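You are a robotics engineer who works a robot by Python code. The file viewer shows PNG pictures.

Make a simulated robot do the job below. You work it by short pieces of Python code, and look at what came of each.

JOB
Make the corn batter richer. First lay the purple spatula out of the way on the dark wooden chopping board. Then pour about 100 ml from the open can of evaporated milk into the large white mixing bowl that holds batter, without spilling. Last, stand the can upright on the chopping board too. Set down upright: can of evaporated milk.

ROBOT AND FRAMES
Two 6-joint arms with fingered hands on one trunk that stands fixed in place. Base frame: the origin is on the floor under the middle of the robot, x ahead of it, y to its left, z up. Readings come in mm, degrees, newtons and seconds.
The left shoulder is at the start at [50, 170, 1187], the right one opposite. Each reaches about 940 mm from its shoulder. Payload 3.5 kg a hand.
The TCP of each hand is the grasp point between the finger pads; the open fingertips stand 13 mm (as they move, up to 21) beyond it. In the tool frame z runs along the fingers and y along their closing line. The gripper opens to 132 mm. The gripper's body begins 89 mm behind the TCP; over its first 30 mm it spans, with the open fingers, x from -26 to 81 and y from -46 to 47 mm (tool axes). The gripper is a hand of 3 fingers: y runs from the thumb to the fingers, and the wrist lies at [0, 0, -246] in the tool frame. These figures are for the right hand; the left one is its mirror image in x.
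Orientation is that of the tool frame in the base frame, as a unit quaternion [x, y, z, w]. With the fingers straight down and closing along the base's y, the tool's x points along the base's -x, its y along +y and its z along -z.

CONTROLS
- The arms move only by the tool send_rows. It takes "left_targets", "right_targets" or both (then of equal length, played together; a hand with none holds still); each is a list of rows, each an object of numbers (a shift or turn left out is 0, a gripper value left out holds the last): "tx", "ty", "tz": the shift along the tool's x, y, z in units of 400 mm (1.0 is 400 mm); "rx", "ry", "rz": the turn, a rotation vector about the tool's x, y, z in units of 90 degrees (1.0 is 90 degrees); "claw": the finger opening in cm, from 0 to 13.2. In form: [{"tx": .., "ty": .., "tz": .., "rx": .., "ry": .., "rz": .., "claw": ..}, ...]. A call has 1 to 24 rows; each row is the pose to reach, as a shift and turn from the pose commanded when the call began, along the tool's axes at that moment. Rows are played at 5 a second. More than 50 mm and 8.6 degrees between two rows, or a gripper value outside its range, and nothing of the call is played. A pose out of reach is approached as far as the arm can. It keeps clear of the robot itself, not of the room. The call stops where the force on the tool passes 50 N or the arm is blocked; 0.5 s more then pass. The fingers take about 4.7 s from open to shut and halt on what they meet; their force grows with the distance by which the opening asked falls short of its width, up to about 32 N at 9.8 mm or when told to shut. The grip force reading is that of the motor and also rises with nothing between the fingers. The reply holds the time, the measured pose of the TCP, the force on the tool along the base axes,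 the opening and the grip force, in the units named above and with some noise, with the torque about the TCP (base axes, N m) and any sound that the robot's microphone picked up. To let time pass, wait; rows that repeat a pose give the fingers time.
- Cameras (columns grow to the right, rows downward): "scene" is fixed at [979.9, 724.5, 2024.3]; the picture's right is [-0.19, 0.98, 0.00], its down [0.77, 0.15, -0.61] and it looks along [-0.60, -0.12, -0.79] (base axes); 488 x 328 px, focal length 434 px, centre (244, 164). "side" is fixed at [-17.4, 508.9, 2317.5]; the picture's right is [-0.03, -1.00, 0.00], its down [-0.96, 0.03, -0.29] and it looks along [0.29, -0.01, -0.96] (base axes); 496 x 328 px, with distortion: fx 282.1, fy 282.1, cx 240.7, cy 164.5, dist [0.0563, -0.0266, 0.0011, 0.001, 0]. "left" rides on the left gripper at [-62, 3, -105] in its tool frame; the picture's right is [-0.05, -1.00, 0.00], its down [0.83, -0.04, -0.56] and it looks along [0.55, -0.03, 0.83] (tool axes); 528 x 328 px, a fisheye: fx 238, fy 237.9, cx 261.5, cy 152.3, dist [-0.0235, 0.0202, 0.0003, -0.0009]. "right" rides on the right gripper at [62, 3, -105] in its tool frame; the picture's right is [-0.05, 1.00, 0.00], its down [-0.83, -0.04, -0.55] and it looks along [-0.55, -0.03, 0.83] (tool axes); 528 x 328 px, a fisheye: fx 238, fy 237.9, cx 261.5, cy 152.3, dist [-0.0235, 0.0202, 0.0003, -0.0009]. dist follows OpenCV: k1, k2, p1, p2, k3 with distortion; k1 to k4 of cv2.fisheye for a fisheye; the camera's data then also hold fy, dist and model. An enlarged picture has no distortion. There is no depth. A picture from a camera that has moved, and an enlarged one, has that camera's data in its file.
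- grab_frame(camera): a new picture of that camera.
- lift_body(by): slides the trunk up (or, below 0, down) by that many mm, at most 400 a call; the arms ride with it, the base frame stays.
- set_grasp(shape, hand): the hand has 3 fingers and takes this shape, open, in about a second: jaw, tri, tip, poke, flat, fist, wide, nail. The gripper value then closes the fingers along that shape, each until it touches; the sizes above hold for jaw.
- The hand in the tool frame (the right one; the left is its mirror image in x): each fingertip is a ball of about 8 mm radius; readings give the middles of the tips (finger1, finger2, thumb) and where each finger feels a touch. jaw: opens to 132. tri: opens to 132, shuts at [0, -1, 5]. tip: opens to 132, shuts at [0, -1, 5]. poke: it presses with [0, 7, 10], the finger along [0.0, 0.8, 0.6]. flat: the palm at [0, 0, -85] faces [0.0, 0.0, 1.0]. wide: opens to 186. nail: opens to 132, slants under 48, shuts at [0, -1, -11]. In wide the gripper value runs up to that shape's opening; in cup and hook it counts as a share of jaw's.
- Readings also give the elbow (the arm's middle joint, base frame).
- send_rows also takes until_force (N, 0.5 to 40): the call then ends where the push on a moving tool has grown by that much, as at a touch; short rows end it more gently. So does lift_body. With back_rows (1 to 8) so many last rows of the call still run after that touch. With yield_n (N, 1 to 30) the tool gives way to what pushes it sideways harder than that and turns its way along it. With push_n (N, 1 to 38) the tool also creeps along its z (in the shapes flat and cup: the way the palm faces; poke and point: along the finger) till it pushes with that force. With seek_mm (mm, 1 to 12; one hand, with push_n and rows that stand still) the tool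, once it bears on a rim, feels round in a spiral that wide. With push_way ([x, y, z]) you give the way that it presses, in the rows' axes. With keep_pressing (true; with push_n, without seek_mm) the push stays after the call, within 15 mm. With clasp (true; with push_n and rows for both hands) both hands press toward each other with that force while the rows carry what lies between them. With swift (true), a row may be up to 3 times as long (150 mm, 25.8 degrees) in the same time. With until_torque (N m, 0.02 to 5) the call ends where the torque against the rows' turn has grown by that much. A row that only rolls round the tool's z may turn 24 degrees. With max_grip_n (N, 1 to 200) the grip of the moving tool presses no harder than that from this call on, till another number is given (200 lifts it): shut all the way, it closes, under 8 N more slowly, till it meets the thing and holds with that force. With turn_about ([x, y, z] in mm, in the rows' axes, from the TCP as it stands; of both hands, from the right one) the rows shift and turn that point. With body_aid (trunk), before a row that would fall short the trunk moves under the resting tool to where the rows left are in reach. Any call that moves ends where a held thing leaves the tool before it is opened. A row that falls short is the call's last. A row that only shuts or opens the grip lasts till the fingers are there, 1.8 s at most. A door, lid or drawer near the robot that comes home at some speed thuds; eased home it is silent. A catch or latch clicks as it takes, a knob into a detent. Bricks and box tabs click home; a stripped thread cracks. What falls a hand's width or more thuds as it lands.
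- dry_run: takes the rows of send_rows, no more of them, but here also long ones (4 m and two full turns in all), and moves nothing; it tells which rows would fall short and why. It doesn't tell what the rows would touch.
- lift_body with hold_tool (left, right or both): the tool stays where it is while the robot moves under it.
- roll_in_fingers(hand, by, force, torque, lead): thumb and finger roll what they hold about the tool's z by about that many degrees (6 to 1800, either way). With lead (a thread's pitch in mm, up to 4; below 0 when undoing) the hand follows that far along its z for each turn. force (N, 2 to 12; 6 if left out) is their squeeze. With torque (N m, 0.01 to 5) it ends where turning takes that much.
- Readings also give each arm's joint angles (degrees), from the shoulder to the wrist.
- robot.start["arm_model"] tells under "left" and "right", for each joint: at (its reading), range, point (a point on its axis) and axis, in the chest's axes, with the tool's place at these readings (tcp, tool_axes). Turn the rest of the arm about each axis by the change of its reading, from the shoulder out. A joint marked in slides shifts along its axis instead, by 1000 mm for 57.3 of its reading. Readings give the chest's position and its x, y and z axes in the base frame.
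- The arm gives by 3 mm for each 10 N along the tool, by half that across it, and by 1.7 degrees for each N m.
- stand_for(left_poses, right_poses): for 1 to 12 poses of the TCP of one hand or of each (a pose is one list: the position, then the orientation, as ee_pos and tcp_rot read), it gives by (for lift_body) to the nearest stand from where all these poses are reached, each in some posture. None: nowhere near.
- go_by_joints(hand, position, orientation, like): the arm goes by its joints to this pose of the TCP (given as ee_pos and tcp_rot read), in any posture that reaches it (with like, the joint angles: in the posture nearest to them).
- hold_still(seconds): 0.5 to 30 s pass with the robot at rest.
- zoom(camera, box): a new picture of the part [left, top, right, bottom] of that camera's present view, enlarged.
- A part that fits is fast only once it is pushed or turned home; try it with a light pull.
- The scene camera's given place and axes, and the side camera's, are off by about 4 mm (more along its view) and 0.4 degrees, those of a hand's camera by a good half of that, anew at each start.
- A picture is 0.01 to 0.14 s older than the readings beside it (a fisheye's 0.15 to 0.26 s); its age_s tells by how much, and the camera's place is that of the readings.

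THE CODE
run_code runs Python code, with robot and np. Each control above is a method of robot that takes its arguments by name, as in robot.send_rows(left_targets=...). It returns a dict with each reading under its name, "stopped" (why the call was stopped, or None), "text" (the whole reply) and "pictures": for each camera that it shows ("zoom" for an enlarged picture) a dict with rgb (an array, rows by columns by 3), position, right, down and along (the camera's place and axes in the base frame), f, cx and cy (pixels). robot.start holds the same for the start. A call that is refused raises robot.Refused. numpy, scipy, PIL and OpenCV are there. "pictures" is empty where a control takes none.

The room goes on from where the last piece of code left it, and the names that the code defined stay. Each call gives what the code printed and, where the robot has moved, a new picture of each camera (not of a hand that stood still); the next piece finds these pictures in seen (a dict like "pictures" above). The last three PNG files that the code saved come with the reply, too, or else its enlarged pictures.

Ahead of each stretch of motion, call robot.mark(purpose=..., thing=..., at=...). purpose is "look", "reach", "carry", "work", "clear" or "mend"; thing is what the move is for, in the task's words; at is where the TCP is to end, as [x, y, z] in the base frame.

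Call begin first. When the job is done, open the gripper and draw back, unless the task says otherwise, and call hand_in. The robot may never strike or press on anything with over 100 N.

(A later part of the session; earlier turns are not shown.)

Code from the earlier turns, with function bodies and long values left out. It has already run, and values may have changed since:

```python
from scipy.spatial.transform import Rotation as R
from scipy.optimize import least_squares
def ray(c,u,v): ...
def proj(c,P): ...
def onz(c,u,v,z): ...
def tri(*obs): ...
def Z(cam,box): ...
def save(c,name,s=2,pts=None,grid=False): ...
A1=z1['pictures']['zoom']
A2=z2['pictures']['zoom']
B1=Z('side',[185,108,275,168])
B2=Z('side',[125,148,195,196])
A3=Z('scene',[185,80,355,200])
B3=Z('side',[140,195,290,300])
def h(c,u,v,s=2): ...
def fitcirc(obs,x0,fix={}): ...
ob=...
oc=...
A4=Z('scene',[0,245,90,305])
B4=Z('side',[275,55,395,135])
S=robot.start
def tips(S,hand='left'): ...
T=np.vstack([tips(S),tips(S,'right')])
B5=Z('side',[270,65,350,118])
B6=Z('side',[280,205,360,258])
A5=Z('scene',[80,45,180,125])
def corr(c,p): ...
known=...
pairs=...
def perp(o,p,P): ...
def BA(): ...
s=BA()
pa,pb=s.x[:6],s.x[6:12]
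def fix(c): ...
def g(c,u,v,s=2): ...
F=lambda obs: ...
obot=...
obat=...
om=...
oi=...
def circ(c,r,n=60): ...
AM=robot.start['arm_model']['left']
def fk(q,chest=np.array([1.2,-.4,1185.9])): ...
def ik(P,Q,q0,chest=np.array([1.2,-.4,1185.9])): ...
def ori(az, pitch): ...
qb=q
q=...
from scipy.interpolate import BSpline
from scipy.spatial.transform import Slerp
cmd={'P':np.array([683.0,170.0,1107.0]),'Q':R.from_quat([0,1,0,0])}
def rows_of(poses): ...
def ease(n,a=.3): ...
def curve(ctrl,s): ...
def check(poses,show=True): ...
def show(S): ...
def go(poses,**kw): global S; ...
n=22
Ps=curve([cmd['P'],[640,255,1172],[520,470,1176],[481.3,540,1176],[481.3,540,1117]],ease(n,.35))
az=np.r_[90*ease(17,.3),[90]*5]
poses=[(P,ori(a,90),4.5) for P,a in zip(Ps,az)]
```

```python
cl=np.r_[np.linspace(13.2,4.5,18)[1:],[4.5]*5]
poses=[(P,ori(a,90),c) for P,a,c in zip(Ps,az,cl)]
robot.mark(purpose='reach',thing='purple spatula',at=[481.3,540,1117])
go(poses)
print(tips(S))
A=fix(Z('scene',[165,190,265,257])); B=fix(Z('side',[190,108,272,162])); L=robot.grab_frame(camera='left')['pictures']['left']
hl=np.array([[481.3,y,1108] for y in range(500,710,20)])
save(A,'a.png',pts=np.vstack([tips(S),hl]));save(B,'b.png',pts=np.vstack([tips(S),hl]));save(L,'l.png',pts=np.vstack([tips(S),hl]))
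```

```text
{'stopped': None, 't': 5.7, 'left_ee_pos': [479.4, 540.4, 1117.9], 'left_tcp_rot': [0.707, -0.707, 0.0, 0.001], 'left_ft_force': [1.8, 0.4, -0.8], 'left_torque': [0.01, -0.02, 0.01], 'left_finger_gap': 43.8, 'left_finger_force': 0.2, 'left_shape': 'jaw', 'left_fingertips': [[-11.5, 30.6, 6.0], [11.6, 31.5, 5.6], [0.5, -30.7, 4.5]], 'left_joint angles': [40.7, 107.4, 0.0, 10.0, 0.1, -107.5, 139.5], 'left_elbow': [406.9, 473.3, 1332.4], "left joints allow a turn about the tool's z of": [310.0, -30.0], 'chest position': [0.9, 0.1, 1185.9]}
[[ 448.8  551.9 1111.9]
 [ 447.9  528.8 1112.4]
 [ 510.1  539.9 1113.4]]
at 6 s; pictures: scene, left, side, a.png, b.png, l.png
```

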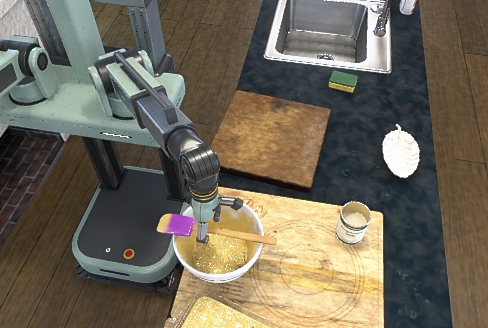

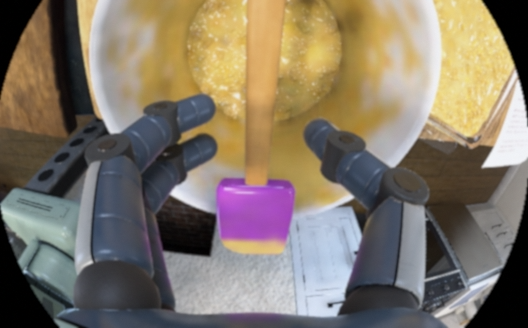

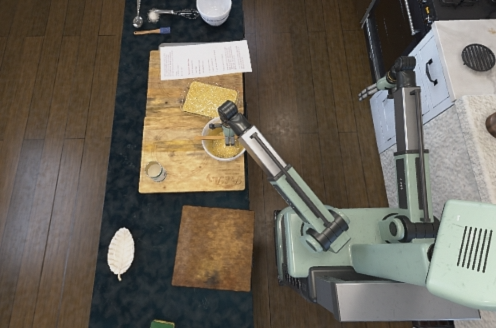

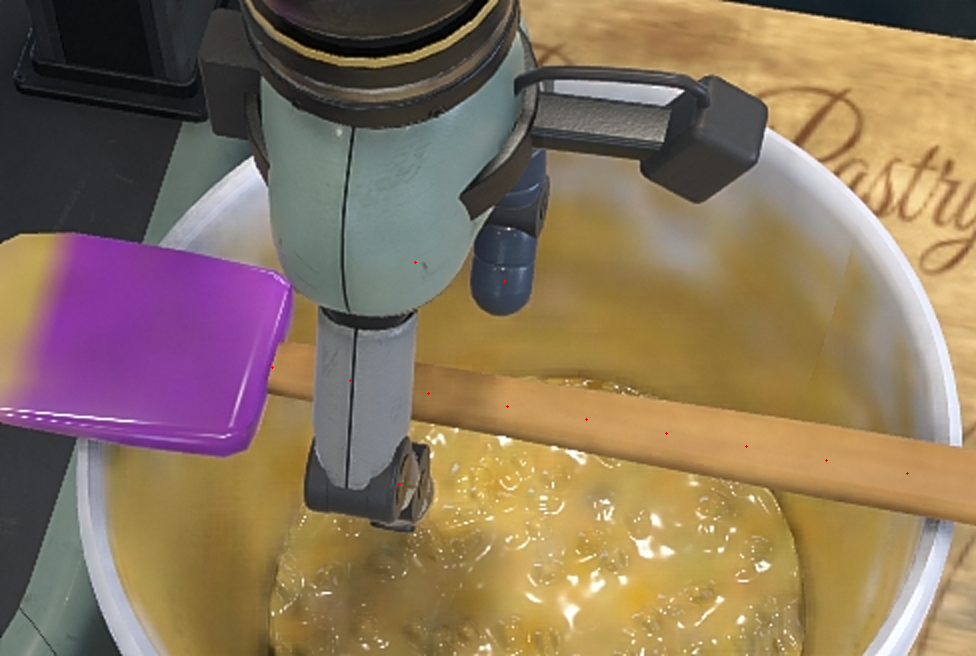

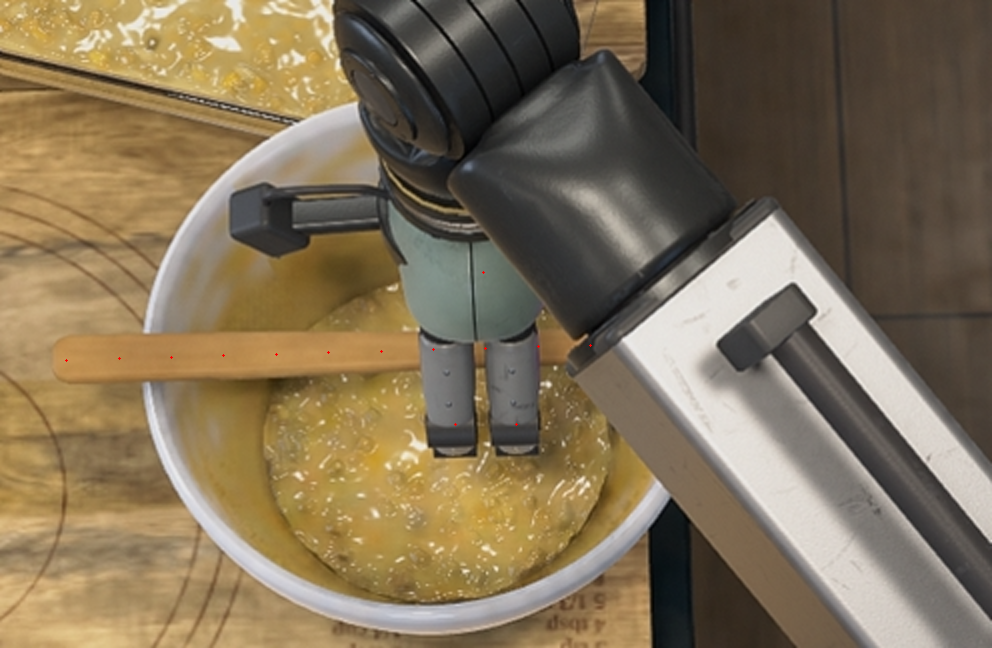

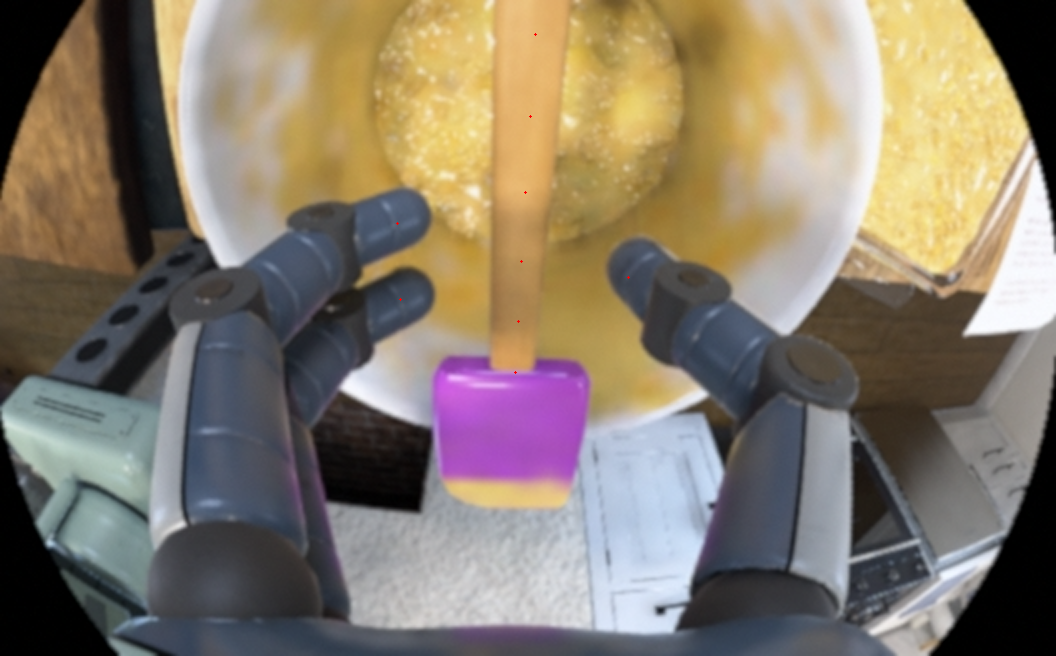

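```python
L1=L;S1=S
P=cmd['P'].copy();Q=cmd['Q']
robot.mark(purpose='reach',thing='purple spatula',at=[481,540,1112.5])
go([(P+[0,0,-2.5],Q,3.9),(P+[0,0,-4.5],Q,3.3),(P+[0,0,-4.5],Q,0.0)],max_grip_n=14)
print(tips(S)); print(S['text'])
A=fix(Z('scene',[165,190,265,257]));L=robot.grab_frame(camera='left')['pictures']['left']
save(A,'a.png',pts=np.vstack([tips(S),hl]));save(L,'l.png')
```

```text
{'stopped': None, 't': 7.9, 'left_ee_pos': [481.0, 540.9, 1113.8], 'left_tcp_rot': [0.707, -0.707, 0.001, 0.0], 'left_ft_force': [1.5, -0.2, 1.4], 'left_torque': [-0.03, -0.04, -0.05], 'left_finger_gap': 10.8, 'left_finger_force': 13.8, 'left_shape': 'jaw', 'left_fingertips': [[-11.9, 14.1, 5.4], [11.7, 13.7, 5.7], [-0.1, -10.8, 4.2]], 'left_touch': [[-11.5, 9.5, 7.1], [11.3, 8.3, 6.7], [-0.5, -6.7, 5.0]], 'left_joint angles': [40.7, 107.1, 0.0, 10.0, 0.1, -107.1, 139.4], 'left_elbow': [404.4, 478.9, 1330.4], "left joints allow a turn about the tool's z of": [310.0, -30.0], 'chest position': [0.9, 0.0, 1185.9]}
[[ 466.9  552.8 1108.4]
 [ 467.3  529.2 1108.1]
 [ 491.8  541.  1109.6]]
t: 7.9
left_ee_pos: [481.0, 540.9, 1113.8]
left_tcp_rot: [0.707, -0.707, 0.001, 0.0]
left_ft_force: [1.5, -0.2, 1.4]
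left_torque: [-0.03, -0.04, -0.05]
left_finger_gap: 10.8
left_finger_force: 13.8
left_shape: jaw
left_fingertips: [[-11.9, 14.1, 5.4], [11.7, 13.7, 5.7], [-0.1, -10.8, 4.2]]
left_touch: [[-11.5, 9.5, 7.1], [11.3, 8.3, 6.7], [-0.5, -6.7, 5.0]]
left_joint angles: [40.7, 107.1, 0.0, 10.0, 0.1, -107.1, 139.4]
left_elbow: [404.4, 478.9, 1330.4]
right_ee_pos: [680.5, -170.0, 1079.1]
right_tcp_rot: [0.0, 1.0, -0.001, 0.0]
right_ft_force: [0.3, 0.9, 0.4]
right_torque: [-0.04, 0.0, -0.01]
right_finger_gap: 131.9
right_finger_force: 0.0
right_shape: jaw
right_fingertips: [[13.1, 73.4, 4.9], [-11.9, 73.5, 4.7], [-0.2, -75.6, 4.3]]
right_joint angles: [0.0, 102.5, 0.0, 13.0, 0.0, -102.5, -90.0]
right_elbow: [584.8, -171.8, 1303.6]
left joints allow a turn about the tool's z of: [310.0, -30.0]
trunk travel left (down, up): [-672.0, 38.0]
chest position: [0.9, 0.0, 1185.9]
chest axes: [[1.0, 0.0, -0.0002], [0.0, 1.0, -0.0004], [0.0002, 0.0004, 1.0]]
at 8 s; pictures: scene, left, side, a.png, l.png
```

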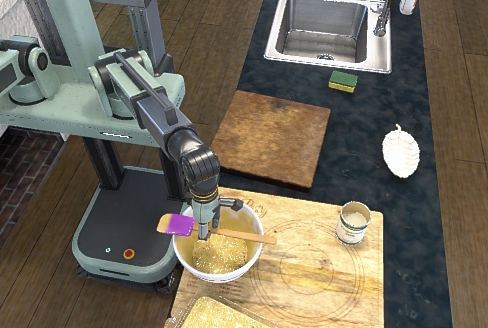

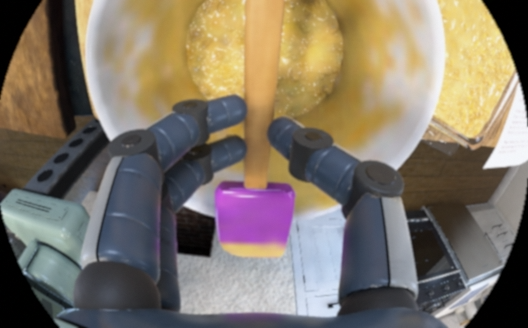

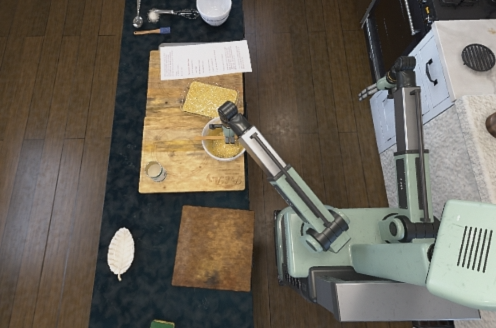

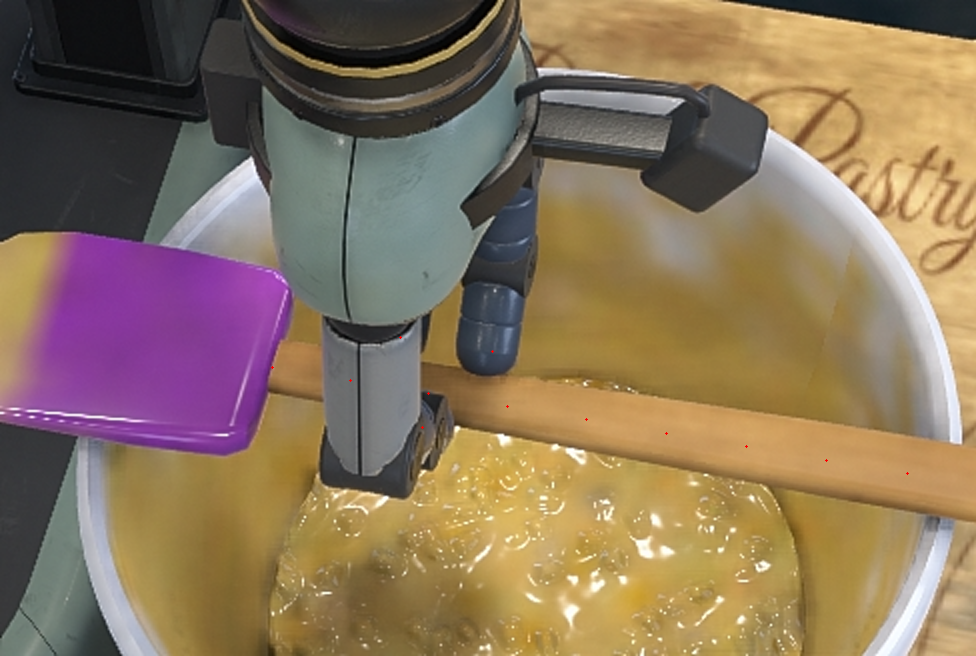

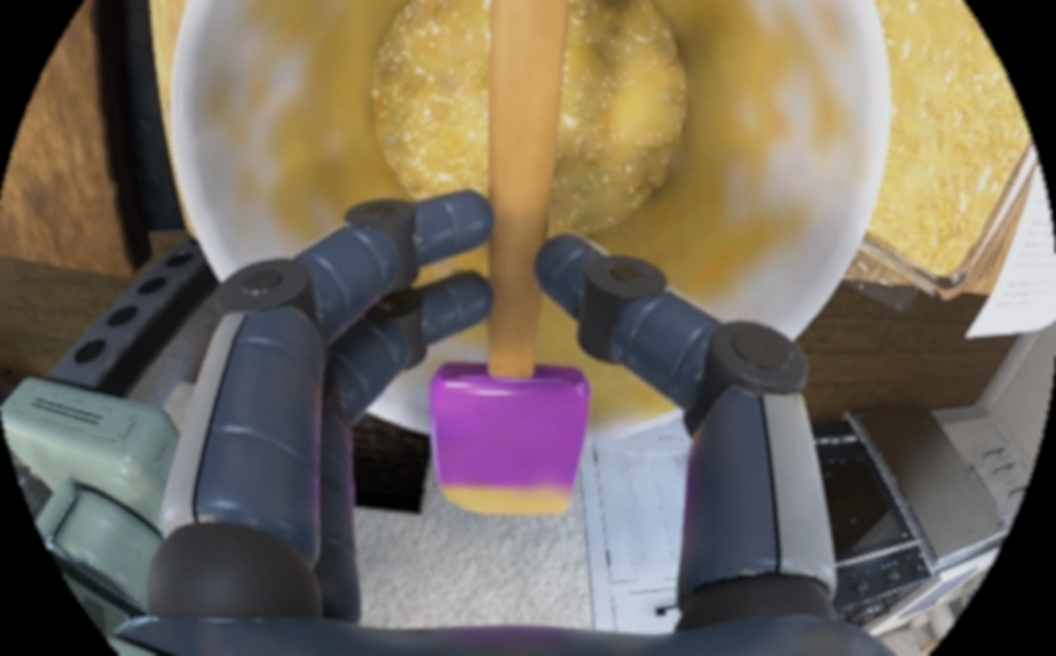

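```python
n=24
Ps=curve([cmd['P'],[481.3,540,1165],[300,590,1165],[-35,611,1110],[-35,611,980]],ease(n,.33))
az=90-6*ease(n)
poses=[(P,ori(a,90)) for P,a in zip(Ps,az)]
check(poses)
if 'every row is in reach' in robot.dry_run(left_targets=rows_of(poses))['text']:
    robot.mark(purpose='carry',thing='purple spatula',at=[-35,611,969])
    go(poses)
    A=fix(Z('scene',[185,70,355,184]));B=fix(Z('side',[150,200,280,296]));L=robot.grab_frame(camera='left')['pictures']['left']
    save(A,'a.png',pts=tips(S));save(B,'b.png');save(L,'l.png')
```

```text
[ 481.3  540.  1113.8] d 1 r 0.0 [  40.7  107.     0.    10.    -0.  -107.   139.3]
[ 480.8  540.1 1119.9] d 6 r 0.1 [  40.7  107.5    0.    10.1   -0.  -107.6  139.2]
[ 477.5  541.  1131.8] d 12 r 0.1 [  41.   108.7    0.    10.2   -0.  -108.7  138.8]
[ 466.1  544.2 1146.7] d 19 r 0.2 [  42.   110.2    0.    10.1   -0.  -110.3  137.6]
[ 444.   550.3 1158.3] d 26 r 0.3 [  44.   111.7    0.     9.7   -0.  -111.7  135.3]
[ 414.3  558.5 1164. ] d 31 r 0.3 [  46.9  112.8    0.     9.    -0.  -112.8  132.2]
[ 380.3  567.8 1164.9] d 35 r 0.3 [  50.3  113.5    0.     8.2   -0.  -113.5  128.4]
[ 343.9  575.9 1163.5] d 37 r 0.3 [  54.1  114.     0.     7.4   -0.  -114.   124.2]
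[ 307.   582.5 1160.7] d 38 r 0.3 [  58.1  114.4    0.     6.5   -0.  -114.4  119.9]
[ 270.   587.8 1156.9] d 38 r 0.3 [  62.3  114.6    0.     5.7   -0.  -114.7  115.4]
[ 232.9  592.2 1152.4] d 38 r 0.3 [  66.6  114.7    0.     5.    -0.  -114.8  110.7]
[ 195.9  595.8 1147.3] d 38 r 0.3 [  71.1  114.7    0.     4.3   -0.  -114.7  105.9]
[ 158.8  598.7 1141.7] d 38 r 0.3 [  75.8  114.5    0.     3.8   -0.  -114.5  100.8]
[ 121.8  601.2 1135.6] d 38 r 0.3 [  80.6  114.1    0.     3.4   -0.  -114.1   95.7]
[  85.4  603.5 1126.7] d 38 r 0.3 [  85.4  113.2    0.     3.    -0.  -113.2   90.6]
[  50.3  605.7 1113.4] d 38 r 0.3 [  90.   111.7    0.     2.8   -0.  -111.7   85.6]
[  18.5  607.6 1094.2] d 37 r 0.3 [  94.2  109.3    0.     2.6   -0.  -109.3   81.1]
[  -6.6  609.2 1069.6] d 35 r 0.3 [  97.4  106.3    0.     2.4   -0.  -106.3   77.6]
[ -22.7  610.2 1042.9] d 31 r 0.3 [  99.4  102.9    0.     2.2   -0.  -102.9   75.2]
[ -30.8  610.7 1018.5] d 26 r 0.3 [100.4  99.9   0.    2.   -0.  -99.9  73.9]
[-34.  610.9 999.6] d 19 r 0.2 [100.8  97.5   0.    1.9  -0.  -97.5  73.4]
[-34.9 611.  987.3] d 12 r 0.1 [100.9  96.    0.    1.8  -0.  -96.   73.1]
[-35.  611.  981.3] d 6 r 0.1 [101.   95.2   0.    1.8  -0.  -95.2  73. ]
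[-35. 611. 980.] d 1 r 0.0 [101.   95.1   0.    1.8  -0.  -95.1  73. ]
every row is in reach
left fingertips at the last pose, as now bent (base frame): [[-48.0, 624.0, 975.0], [-51.0, 601.0, 975.0], [-25.0, 610.0, 976.0]]
{'stopped': 'stopped in row 6 (left hand): the held thing left the tool; the commanded pose is now the measured one', 't': 9.4, 'left_ee_pos': [442.3, 550.4, 1158.5], 'left_tcp_rot': [-0.704, 0.71, -0.002, -0.001], 'left_ft_force': [0.5, 0.6, 0.3], 'left_torque': [-0.03, 0.02, 0.02], 'left_finger_gap': 0.1, 'left_finger_force': 0.7, 'left_shape': 'jaw', 'left_fingertips': [[-12.1, 9.1, 6.4], [11.8, 9.5, 5.3], [-0.3, -6.0, 4.1]], 'left_joint angles': [44.2, 112.0, 0.0, 9.6, 0.2, -111.9, 135.4], 'left_elbow': [375.8, 483.7, 1367.4], "left joints allow a turn about the tool's z of": [300.0, -30.0], 'chest position': [0.4, -0.1, 1185.8]}
at 9 s; pictures: scene, left, side, a.png, b.png, l.png
```

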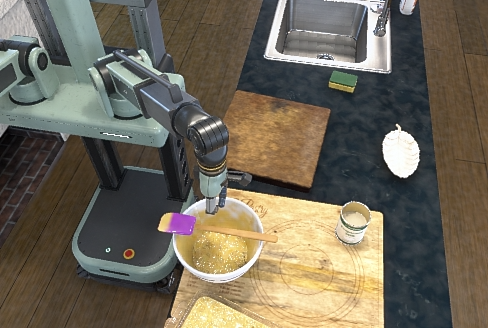

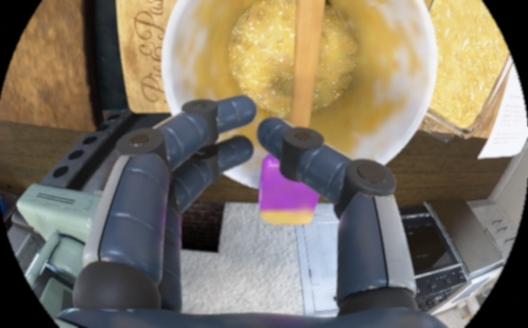

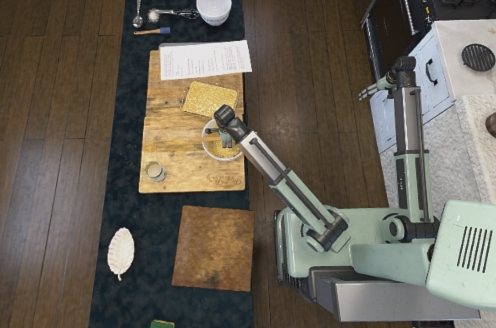

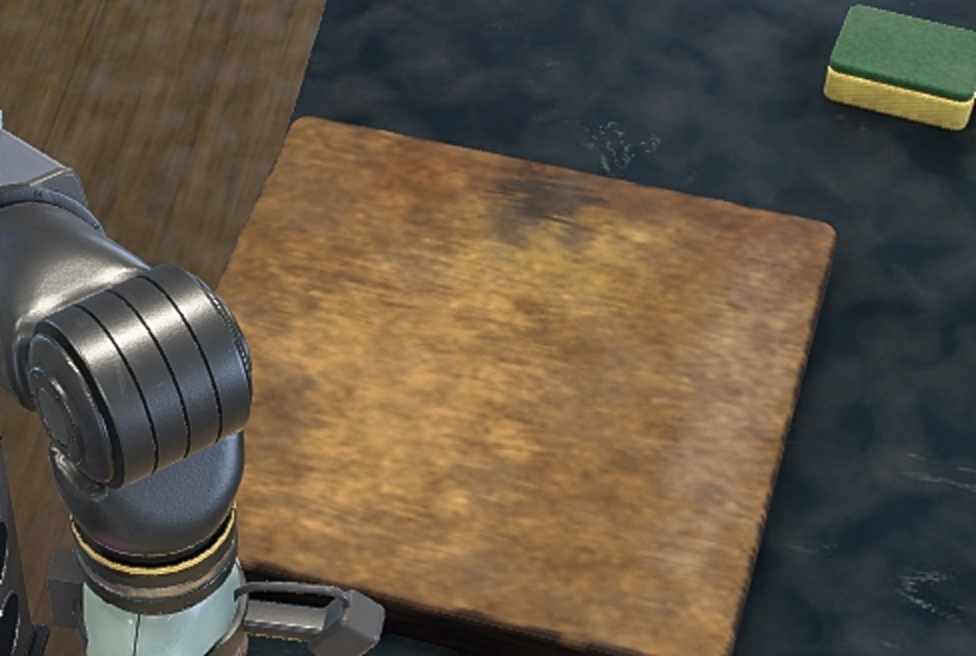

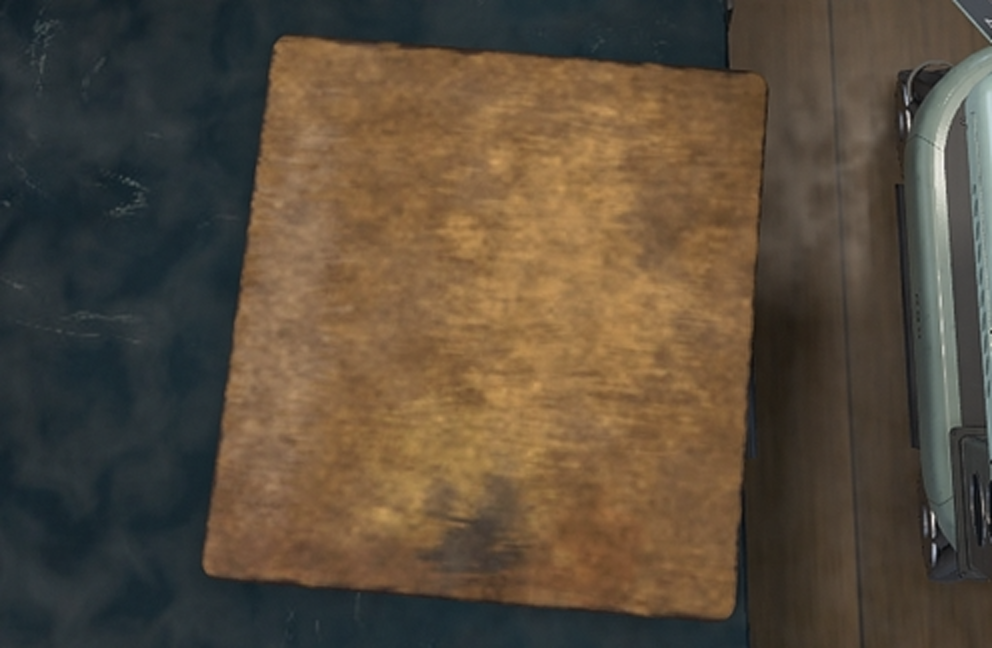

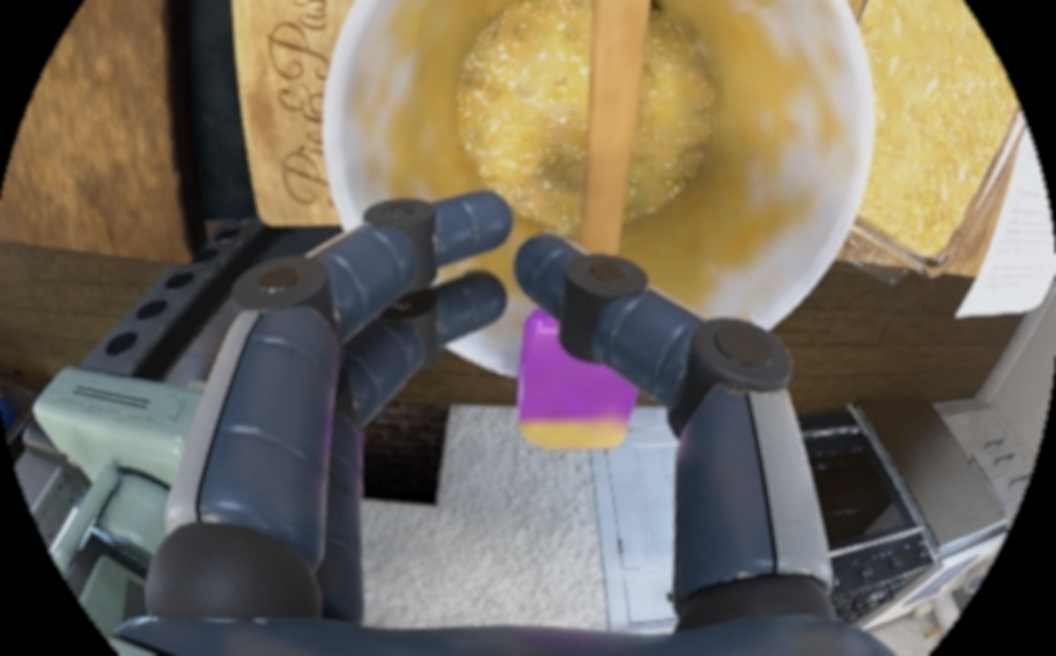

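```python
L2=L;S2=S
print(S['text'][:300])
Aa=fix(Z('scene',[152,200,232,254]));Ab=fix(Z('scene',[205,205,285,259]));Bb=fix(Z('side',[190,108,272,162]))
Lz=Z('left',[200,0,400,130])
save(Aa,'a.png',pts=hl);save(Ab,'a2.png',pts=hl);save(Bb,'b.png',pts=hl)
```

```text
t: 9.4
left_ee_pos: [442.3, 550.4, 1158.5]
left_tcp_rot: [-0.704, 0.71, -0.002, -0.001]
left_ft_force: [0.5, 0.6, 0.3]
left_torque: [-0.03, 0.02, 0.02]
left_finger_gap: 0.1
left_finger_force: 0.7
left_shape: jaw
left_fingertips: [[-12.1, 9.1, 6.4], [11.8, 9.5, 5.3], [-0.3, -6.0, 4.1]]
left_joint ang
at 9 s; pictures: a.png, a2.png, b.png
```

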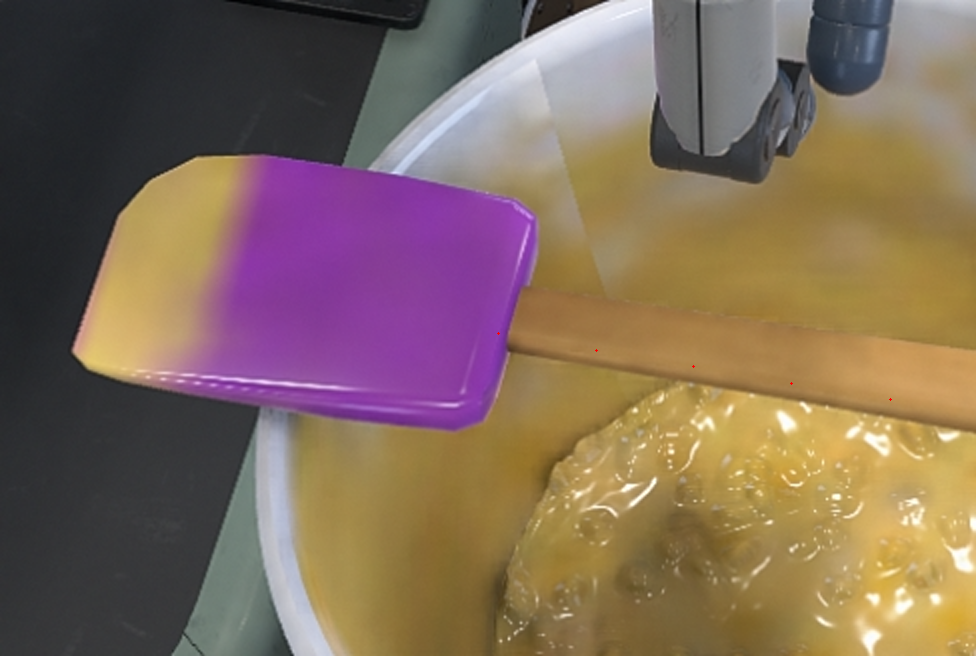

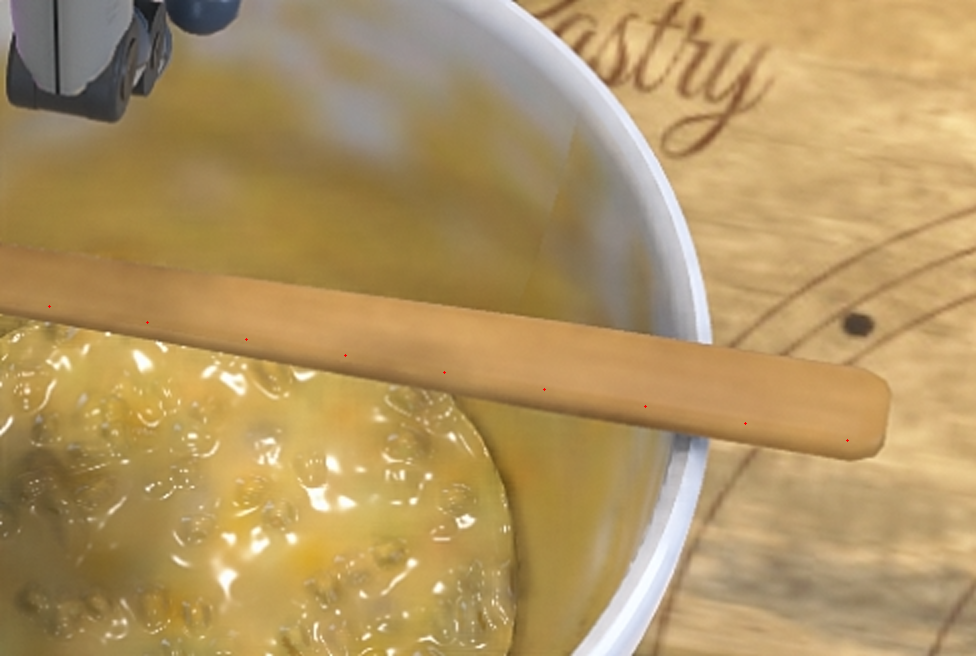

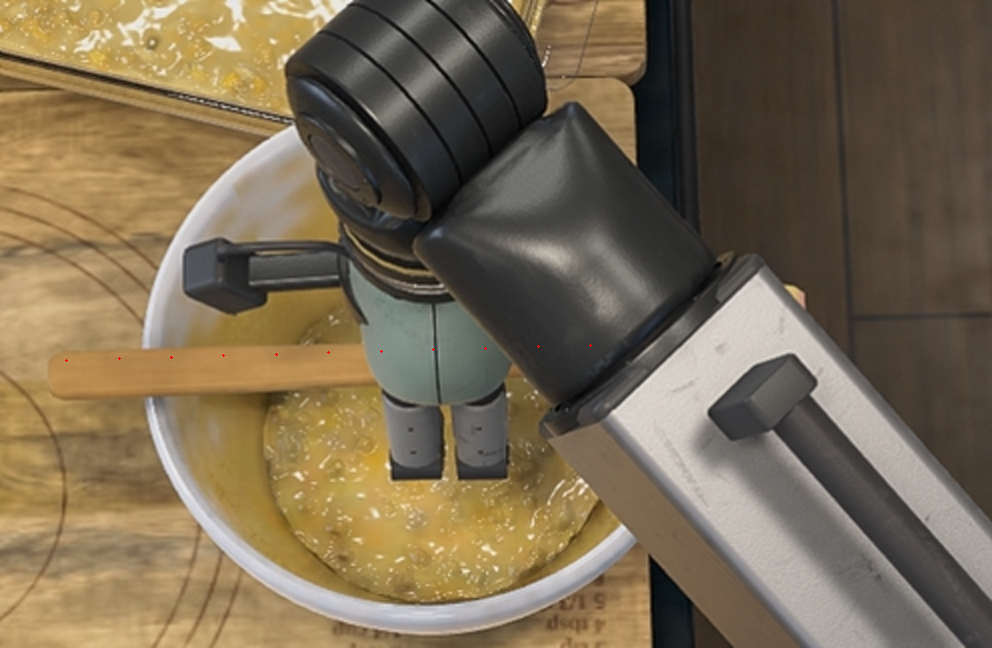

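```python
oa=[h(Aa,*p) for p in [(520,320),(600,333),(700,349),(800,363),(950,387)]]+[h(Ab,*p) for p in [(100,295),(300,326),(500,358),(700,391),(840,411)]]
obb=[h(Bb,*p) for p in [(80,375),(150,372),(250,369),(350,366)]]
def lineres(x):
    r=[]
    p0=np.array([x[0],525,x[1]]); d=np.array([x[2],1,x[3]]); d/=np.linalg.norm(d)
    for o in oa+obb:
        O,e=ray(*o); n_=np.cross(d,e); r.append((O-p0)@n_/np.linalg.norm(n_))
    return r
s=least_squares(lineres,[476,1108,0,0]); print(s.x[:2],s.x[2:]*1000,s.fun)
print(onz(*h(Aa,515,320),1108), onz(*h(Ab,889,418),1108))
# bowl rim from the hand camera, two poses
rim=circ([484.2,562.9,1101.7],108.4,120)
save(L1,'l1.png',pts=np.vstack([rim,circ([484.5,563.3,1006.2],71.3)]));save(L2,'l2.png',pts=np.vstack([rim,circ([484.5,563.3,1006.2],71.3),tips(S2)]));save(Aa,'a.png',pts=np.vstack([rim,tips(S2)]))
```

```text
[ 476.4 1106.3] [-7.1  6.3] [-0.  -0.1 -0.1  0.2  0.2 -0.1  0.1 -0.  -0.3  0.1  0.1 -0.1 -0.   0.1]
[ 477.7  502.4 1108. ] [ 475.   707.4 1108. ]
at 9 s; pictures: l1.png, l2.png, a.png
```

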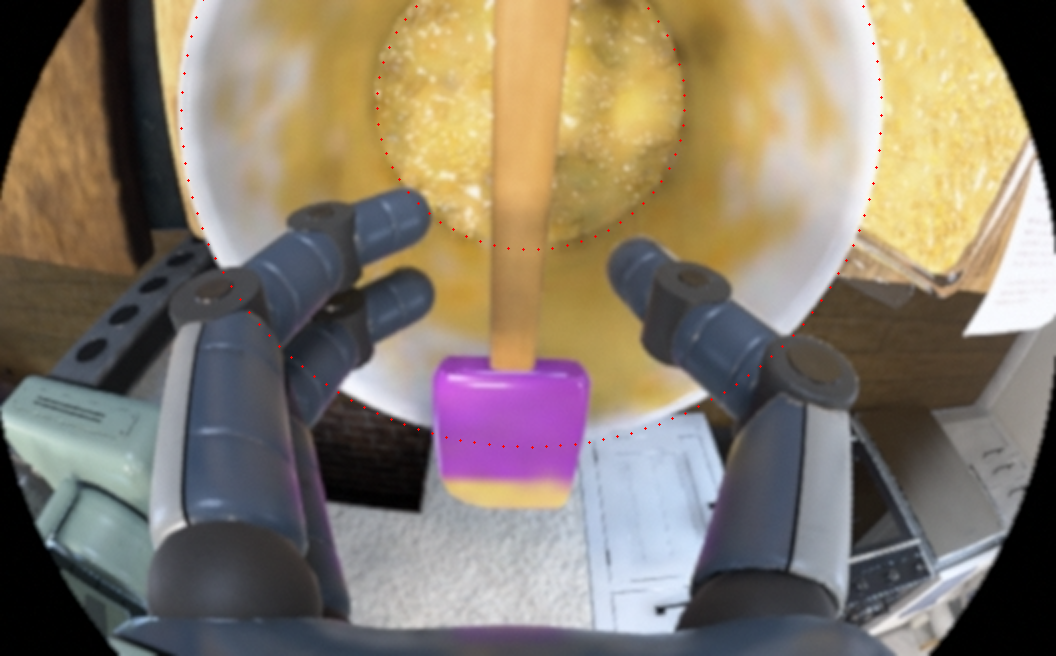

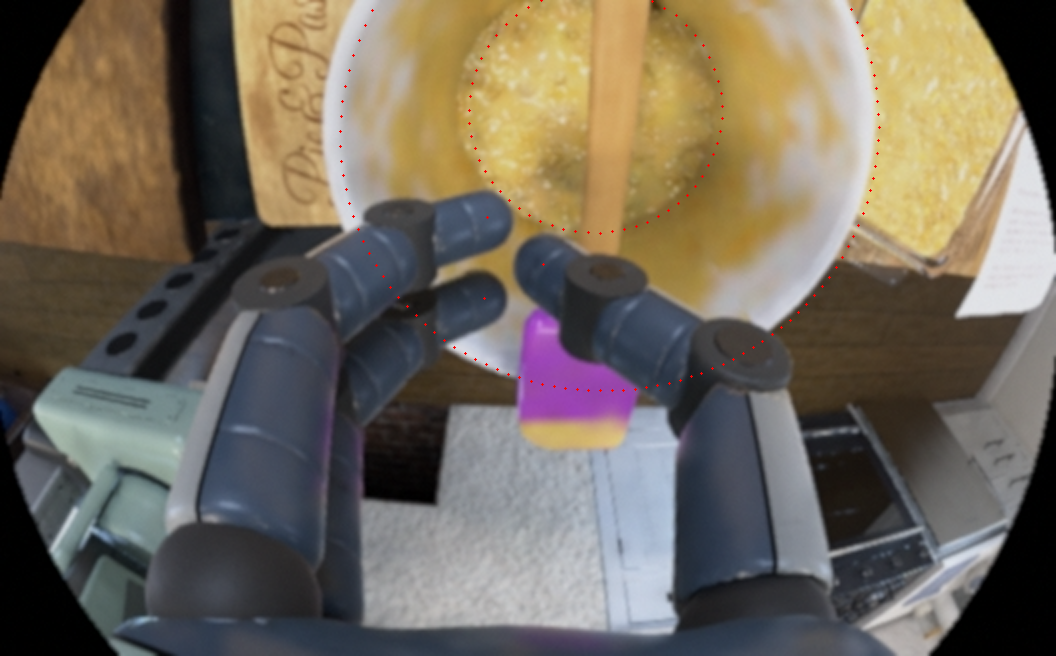

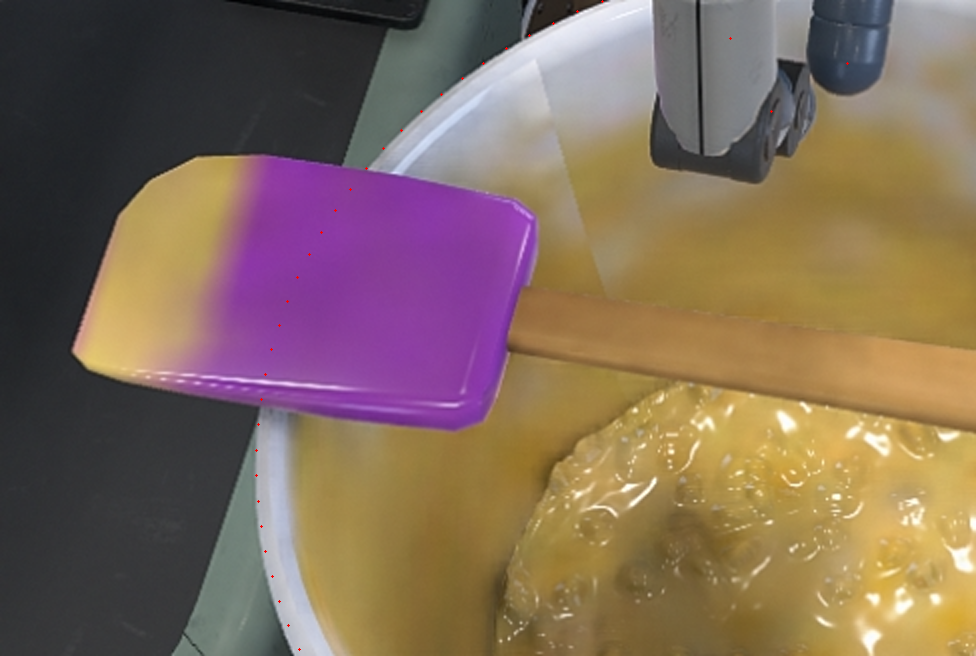

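```python
n=10
Ps=curve([cmd['P'],[476.8,527,1152],[476.8,527,1110.3]],ease(n,.45))
sl=Slerp([0,1],R.concatenate([cmd['Q'],ori(90.4,90)]))
cl=np.r_[np.linspace(0,3.8,7)[1:],[3.8]*4]
poses=[(P,sl(e),c) for P,e,c in zip(Ps,np.clip(ease(n),0,1),cl)]
robot.mark(purpose='mend',thing='purple spatula',at=[476.8,527,1110.3])
go(poses)
print(tips(S), fk(S['left_joint angles'],np.array(S['chest position']))[0], fk(S1['left_joint angles'],np.array(S1['chest position']))[0])
hl=np.array([[476.4-.007*(y-525),y,1106.3+.006*(y-525)] for y in range(505,710,20)])
A=fix(Z('scene',[165,195,245,249]));L=robot.grab_frame(camera='left')['pictures']['left']
print(L['position'])
save(A,'a.png',pts=np.vstack([tips(S),hl]));save(L,'l.png',pts=np.vstack([tips(S),hl]))
```

```text
{'stopped': None, 't': 11.7, 'left_ee_pos': [476.6, 528.3, 1110.5], 'left_tcp_rot': [0.711, -0.703, 0.0, 0.002], 'left_ft_force': [0.4, -0.6, 0.8], 'left_torque': [0.03, -0.01, 0.0], 'left_finger_gap': 38.1, 'left_finger_force': 0.1, 'left_shape': 'jaw', 'left_fingertips': [[-12.2, 27.2, 4.9], [11.7, 26.8, 4.5], [0.4, -27.7, 3.2]], 'left_joint angles': [40.0, 107.1, 0.0, 9.3, 0.1, -107.3, 140.6], 'left_elbow': [404.2, 464.6, 1331.4], "left joints allow a turn about the tool's z of": [310.0, -30.0], 'chest position': [0.6, -0.2, 1185.8]}
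[[ 449.2  540.2 1105.6]
 [ 449.9  516.3 1106.1]
 [ 504.3  528.2 1107.2]] [ 476.1  526.7 1111.6] [ 480.5  539.4 1118.3]
[ 473.9  589.1 1215.3]
at 12 s; pictures: scene, left, side, a.png, l.png
```

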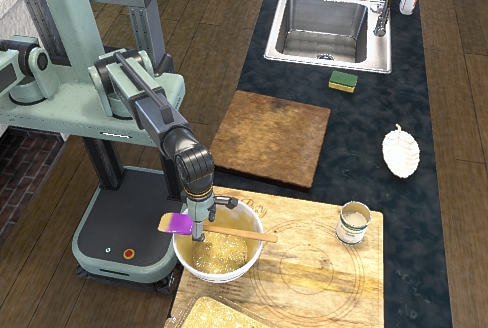

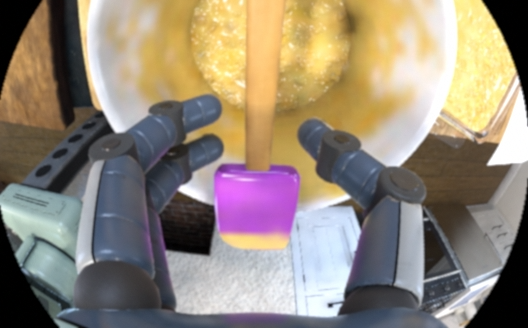

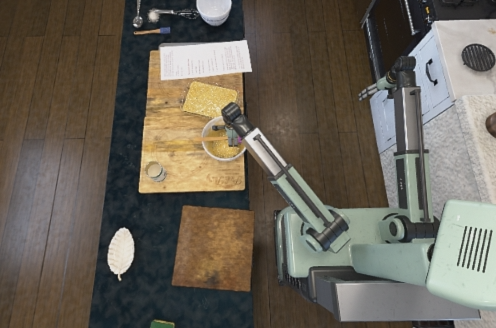

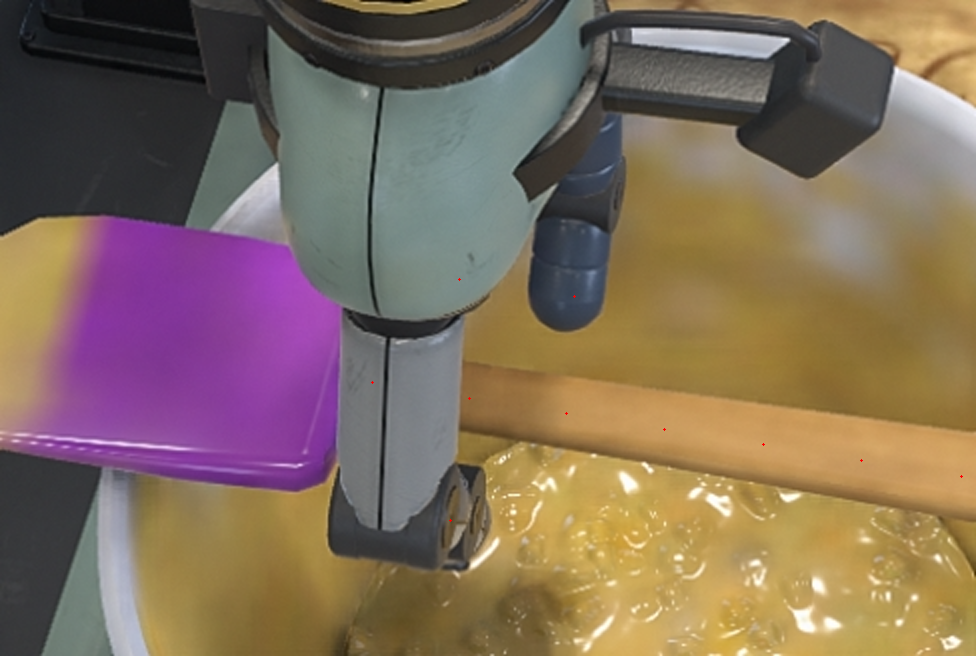

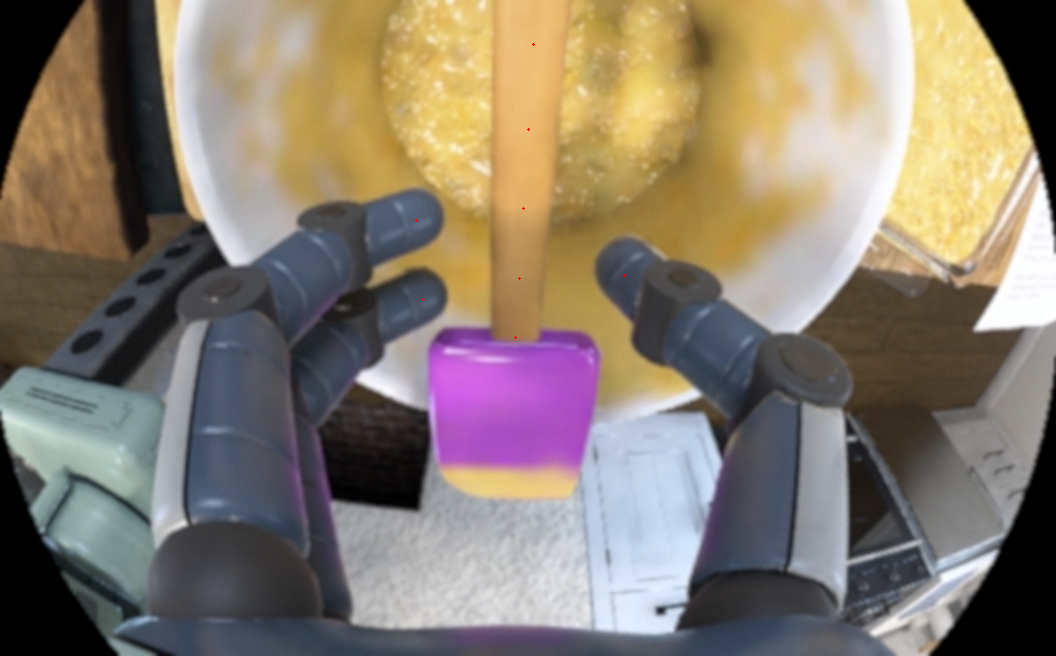

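```python
P=cmd['P']+[0,0,-1.0];Q=cmd['Q']
robot.mark(purpose='mend',thing='purple spatula',at=[float(v) for v in P])
go([(P,Q,3.2),(P,Q,0.0),(P,Q,0.0)],max_grip_n=8)
print(tips(S))
A=fix(Z('scene',[165,195,245,249]));L=robot.grab_frame(camera='left')['pictures']['left']
save(A,'a.png',pts=np.vstack([tips(S),hl]));save(L,'l.png')
```

```text
{'stopped': None, 't': 14.0, 'left_ee_pos': [475.1, 526.0, 1109.5], 'left_tcp_rot': [0.711, -0.703, 0.0, 0.002], 'left_ft_force': [0.1, -0.5, 0.9], 'left_mean force': [0.1, 0.04, 0.34], 'left_torque': [-0.02, -0.01, -0.02], 'left_finger_gap': 12.0, 'left_finger_force': 8.1, 'left_shape': 'jaw', 'left_fingertips': [[-12.2, 14.3, 5.0], [11.5, 13.3, 5.2], [-0.3, -13.9, 3.9]], 'left_touch': [[-11.4, 8.7, 5.3], [10.4, 6.9, 5.2], [0.1, -7.3, 4.7]], 'left_joint angles': [40.0, 107.0, 0.0, 9.3, 0.1, -107.2, 140.6], 'left_elbow': [404.2, 464.4, 1328.0], "left joints allow a turn about the tool's z of": [310.0, -30.0], 'chest position': [0.7, -0.2, 1185.8]}
[[ 460.6  538.  1104.5]
 [ 461.9  514.3 1104.4]
 [ 489.   526.4 1105.6]]
at 14 s; pictures: scene, left, side, a.png, l.png
```

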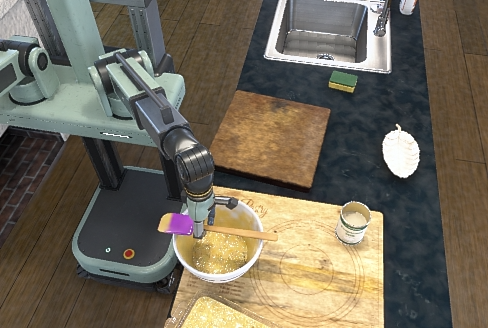

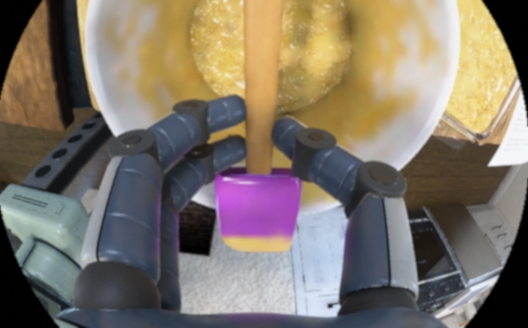

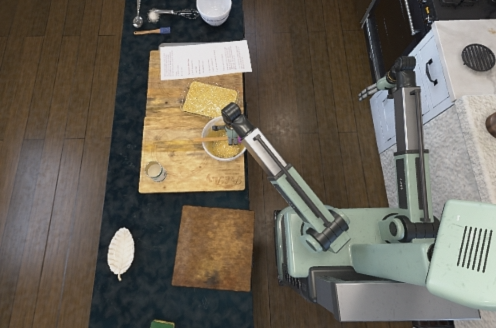

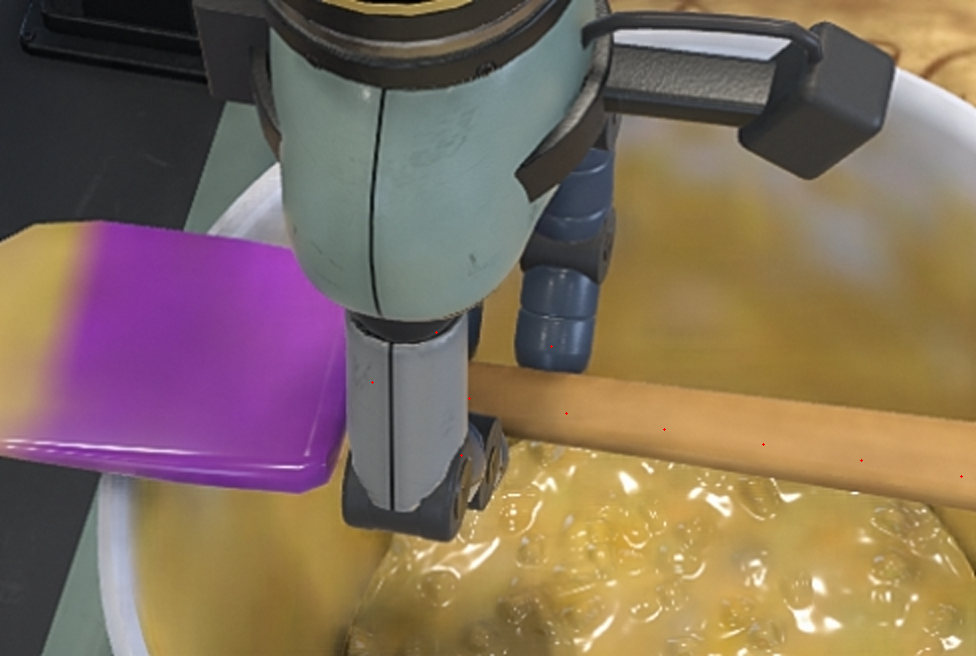

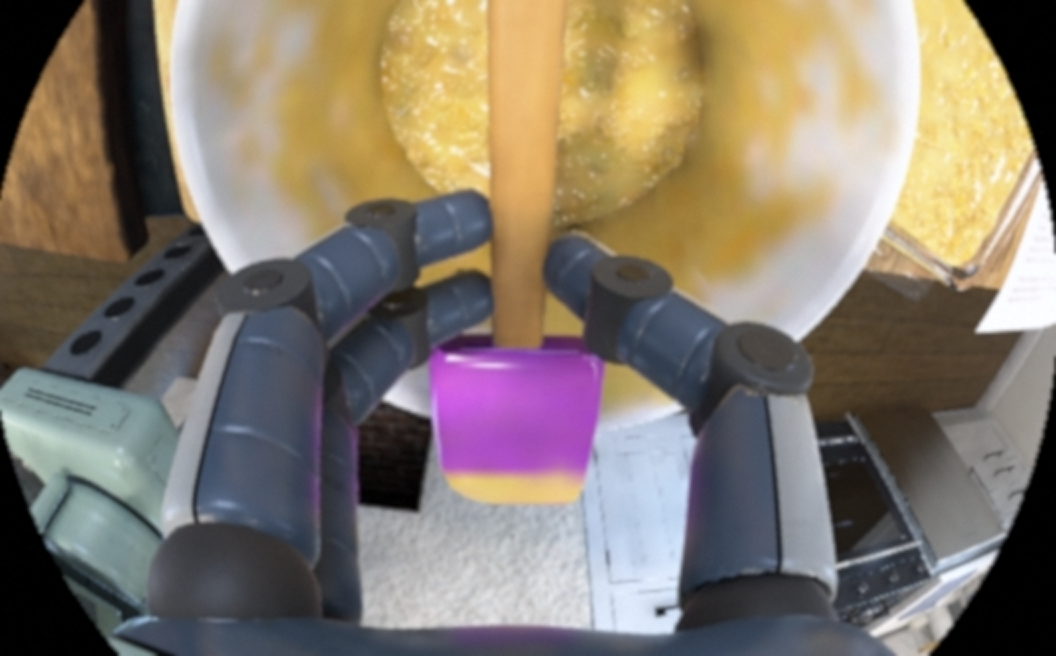

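```python
P=cmd['P'].copy();Q=cmd['Q']
robot.mark(purpose='carry',thing='purple spatula',at=[-35,597,969])
go([(P+[0,0,22*e],Q) for e in ease(5,.5)])
A=fix(Z('scene',[150,185,290,279]));L=robot.grab_frame(camera='left')['pictures']['left']
save(A,'a.png');save(L,'l.png')
```

```text
{'stopped': None, 't': 15.5, 'left_ee_pos': [475.4, 527.3, 1131.8], 'left_tcp_rot': [0.711, -0.703, 0.0, 0.002], 'left_ft_force': [-0.3, -0.2, 0.1], 'left_torque': [0.03, -0.03, -0.02], 'left_finger_gap': 11.4, 'left_finger_force': 7.4, 'left_shape': 'jaw', 'left_fingertips': [[-12.2, 14.3, 5.0], [11.5, 13.3, 5.2], [-0.3, -13.9, 3.9]], 'left_touch': [[-11.8, 7.7, 5.8], [10.6, 7.1, 4.5], [-0.6, -6.5, 4.0]], 'left_joint angles': [40.0, 109.1, 0.0, 9.6, 0.1, -109.3, 140.6], 'left_elbow': [403.0, 467.0, 1348.8], "left joints allow a turn about the tool's z of": [310.0, -30.0], 'chest position': [0.6, -0.2, 1185.8]}
at 15 s; pictures: scene, left, side, a.png, l.png
```

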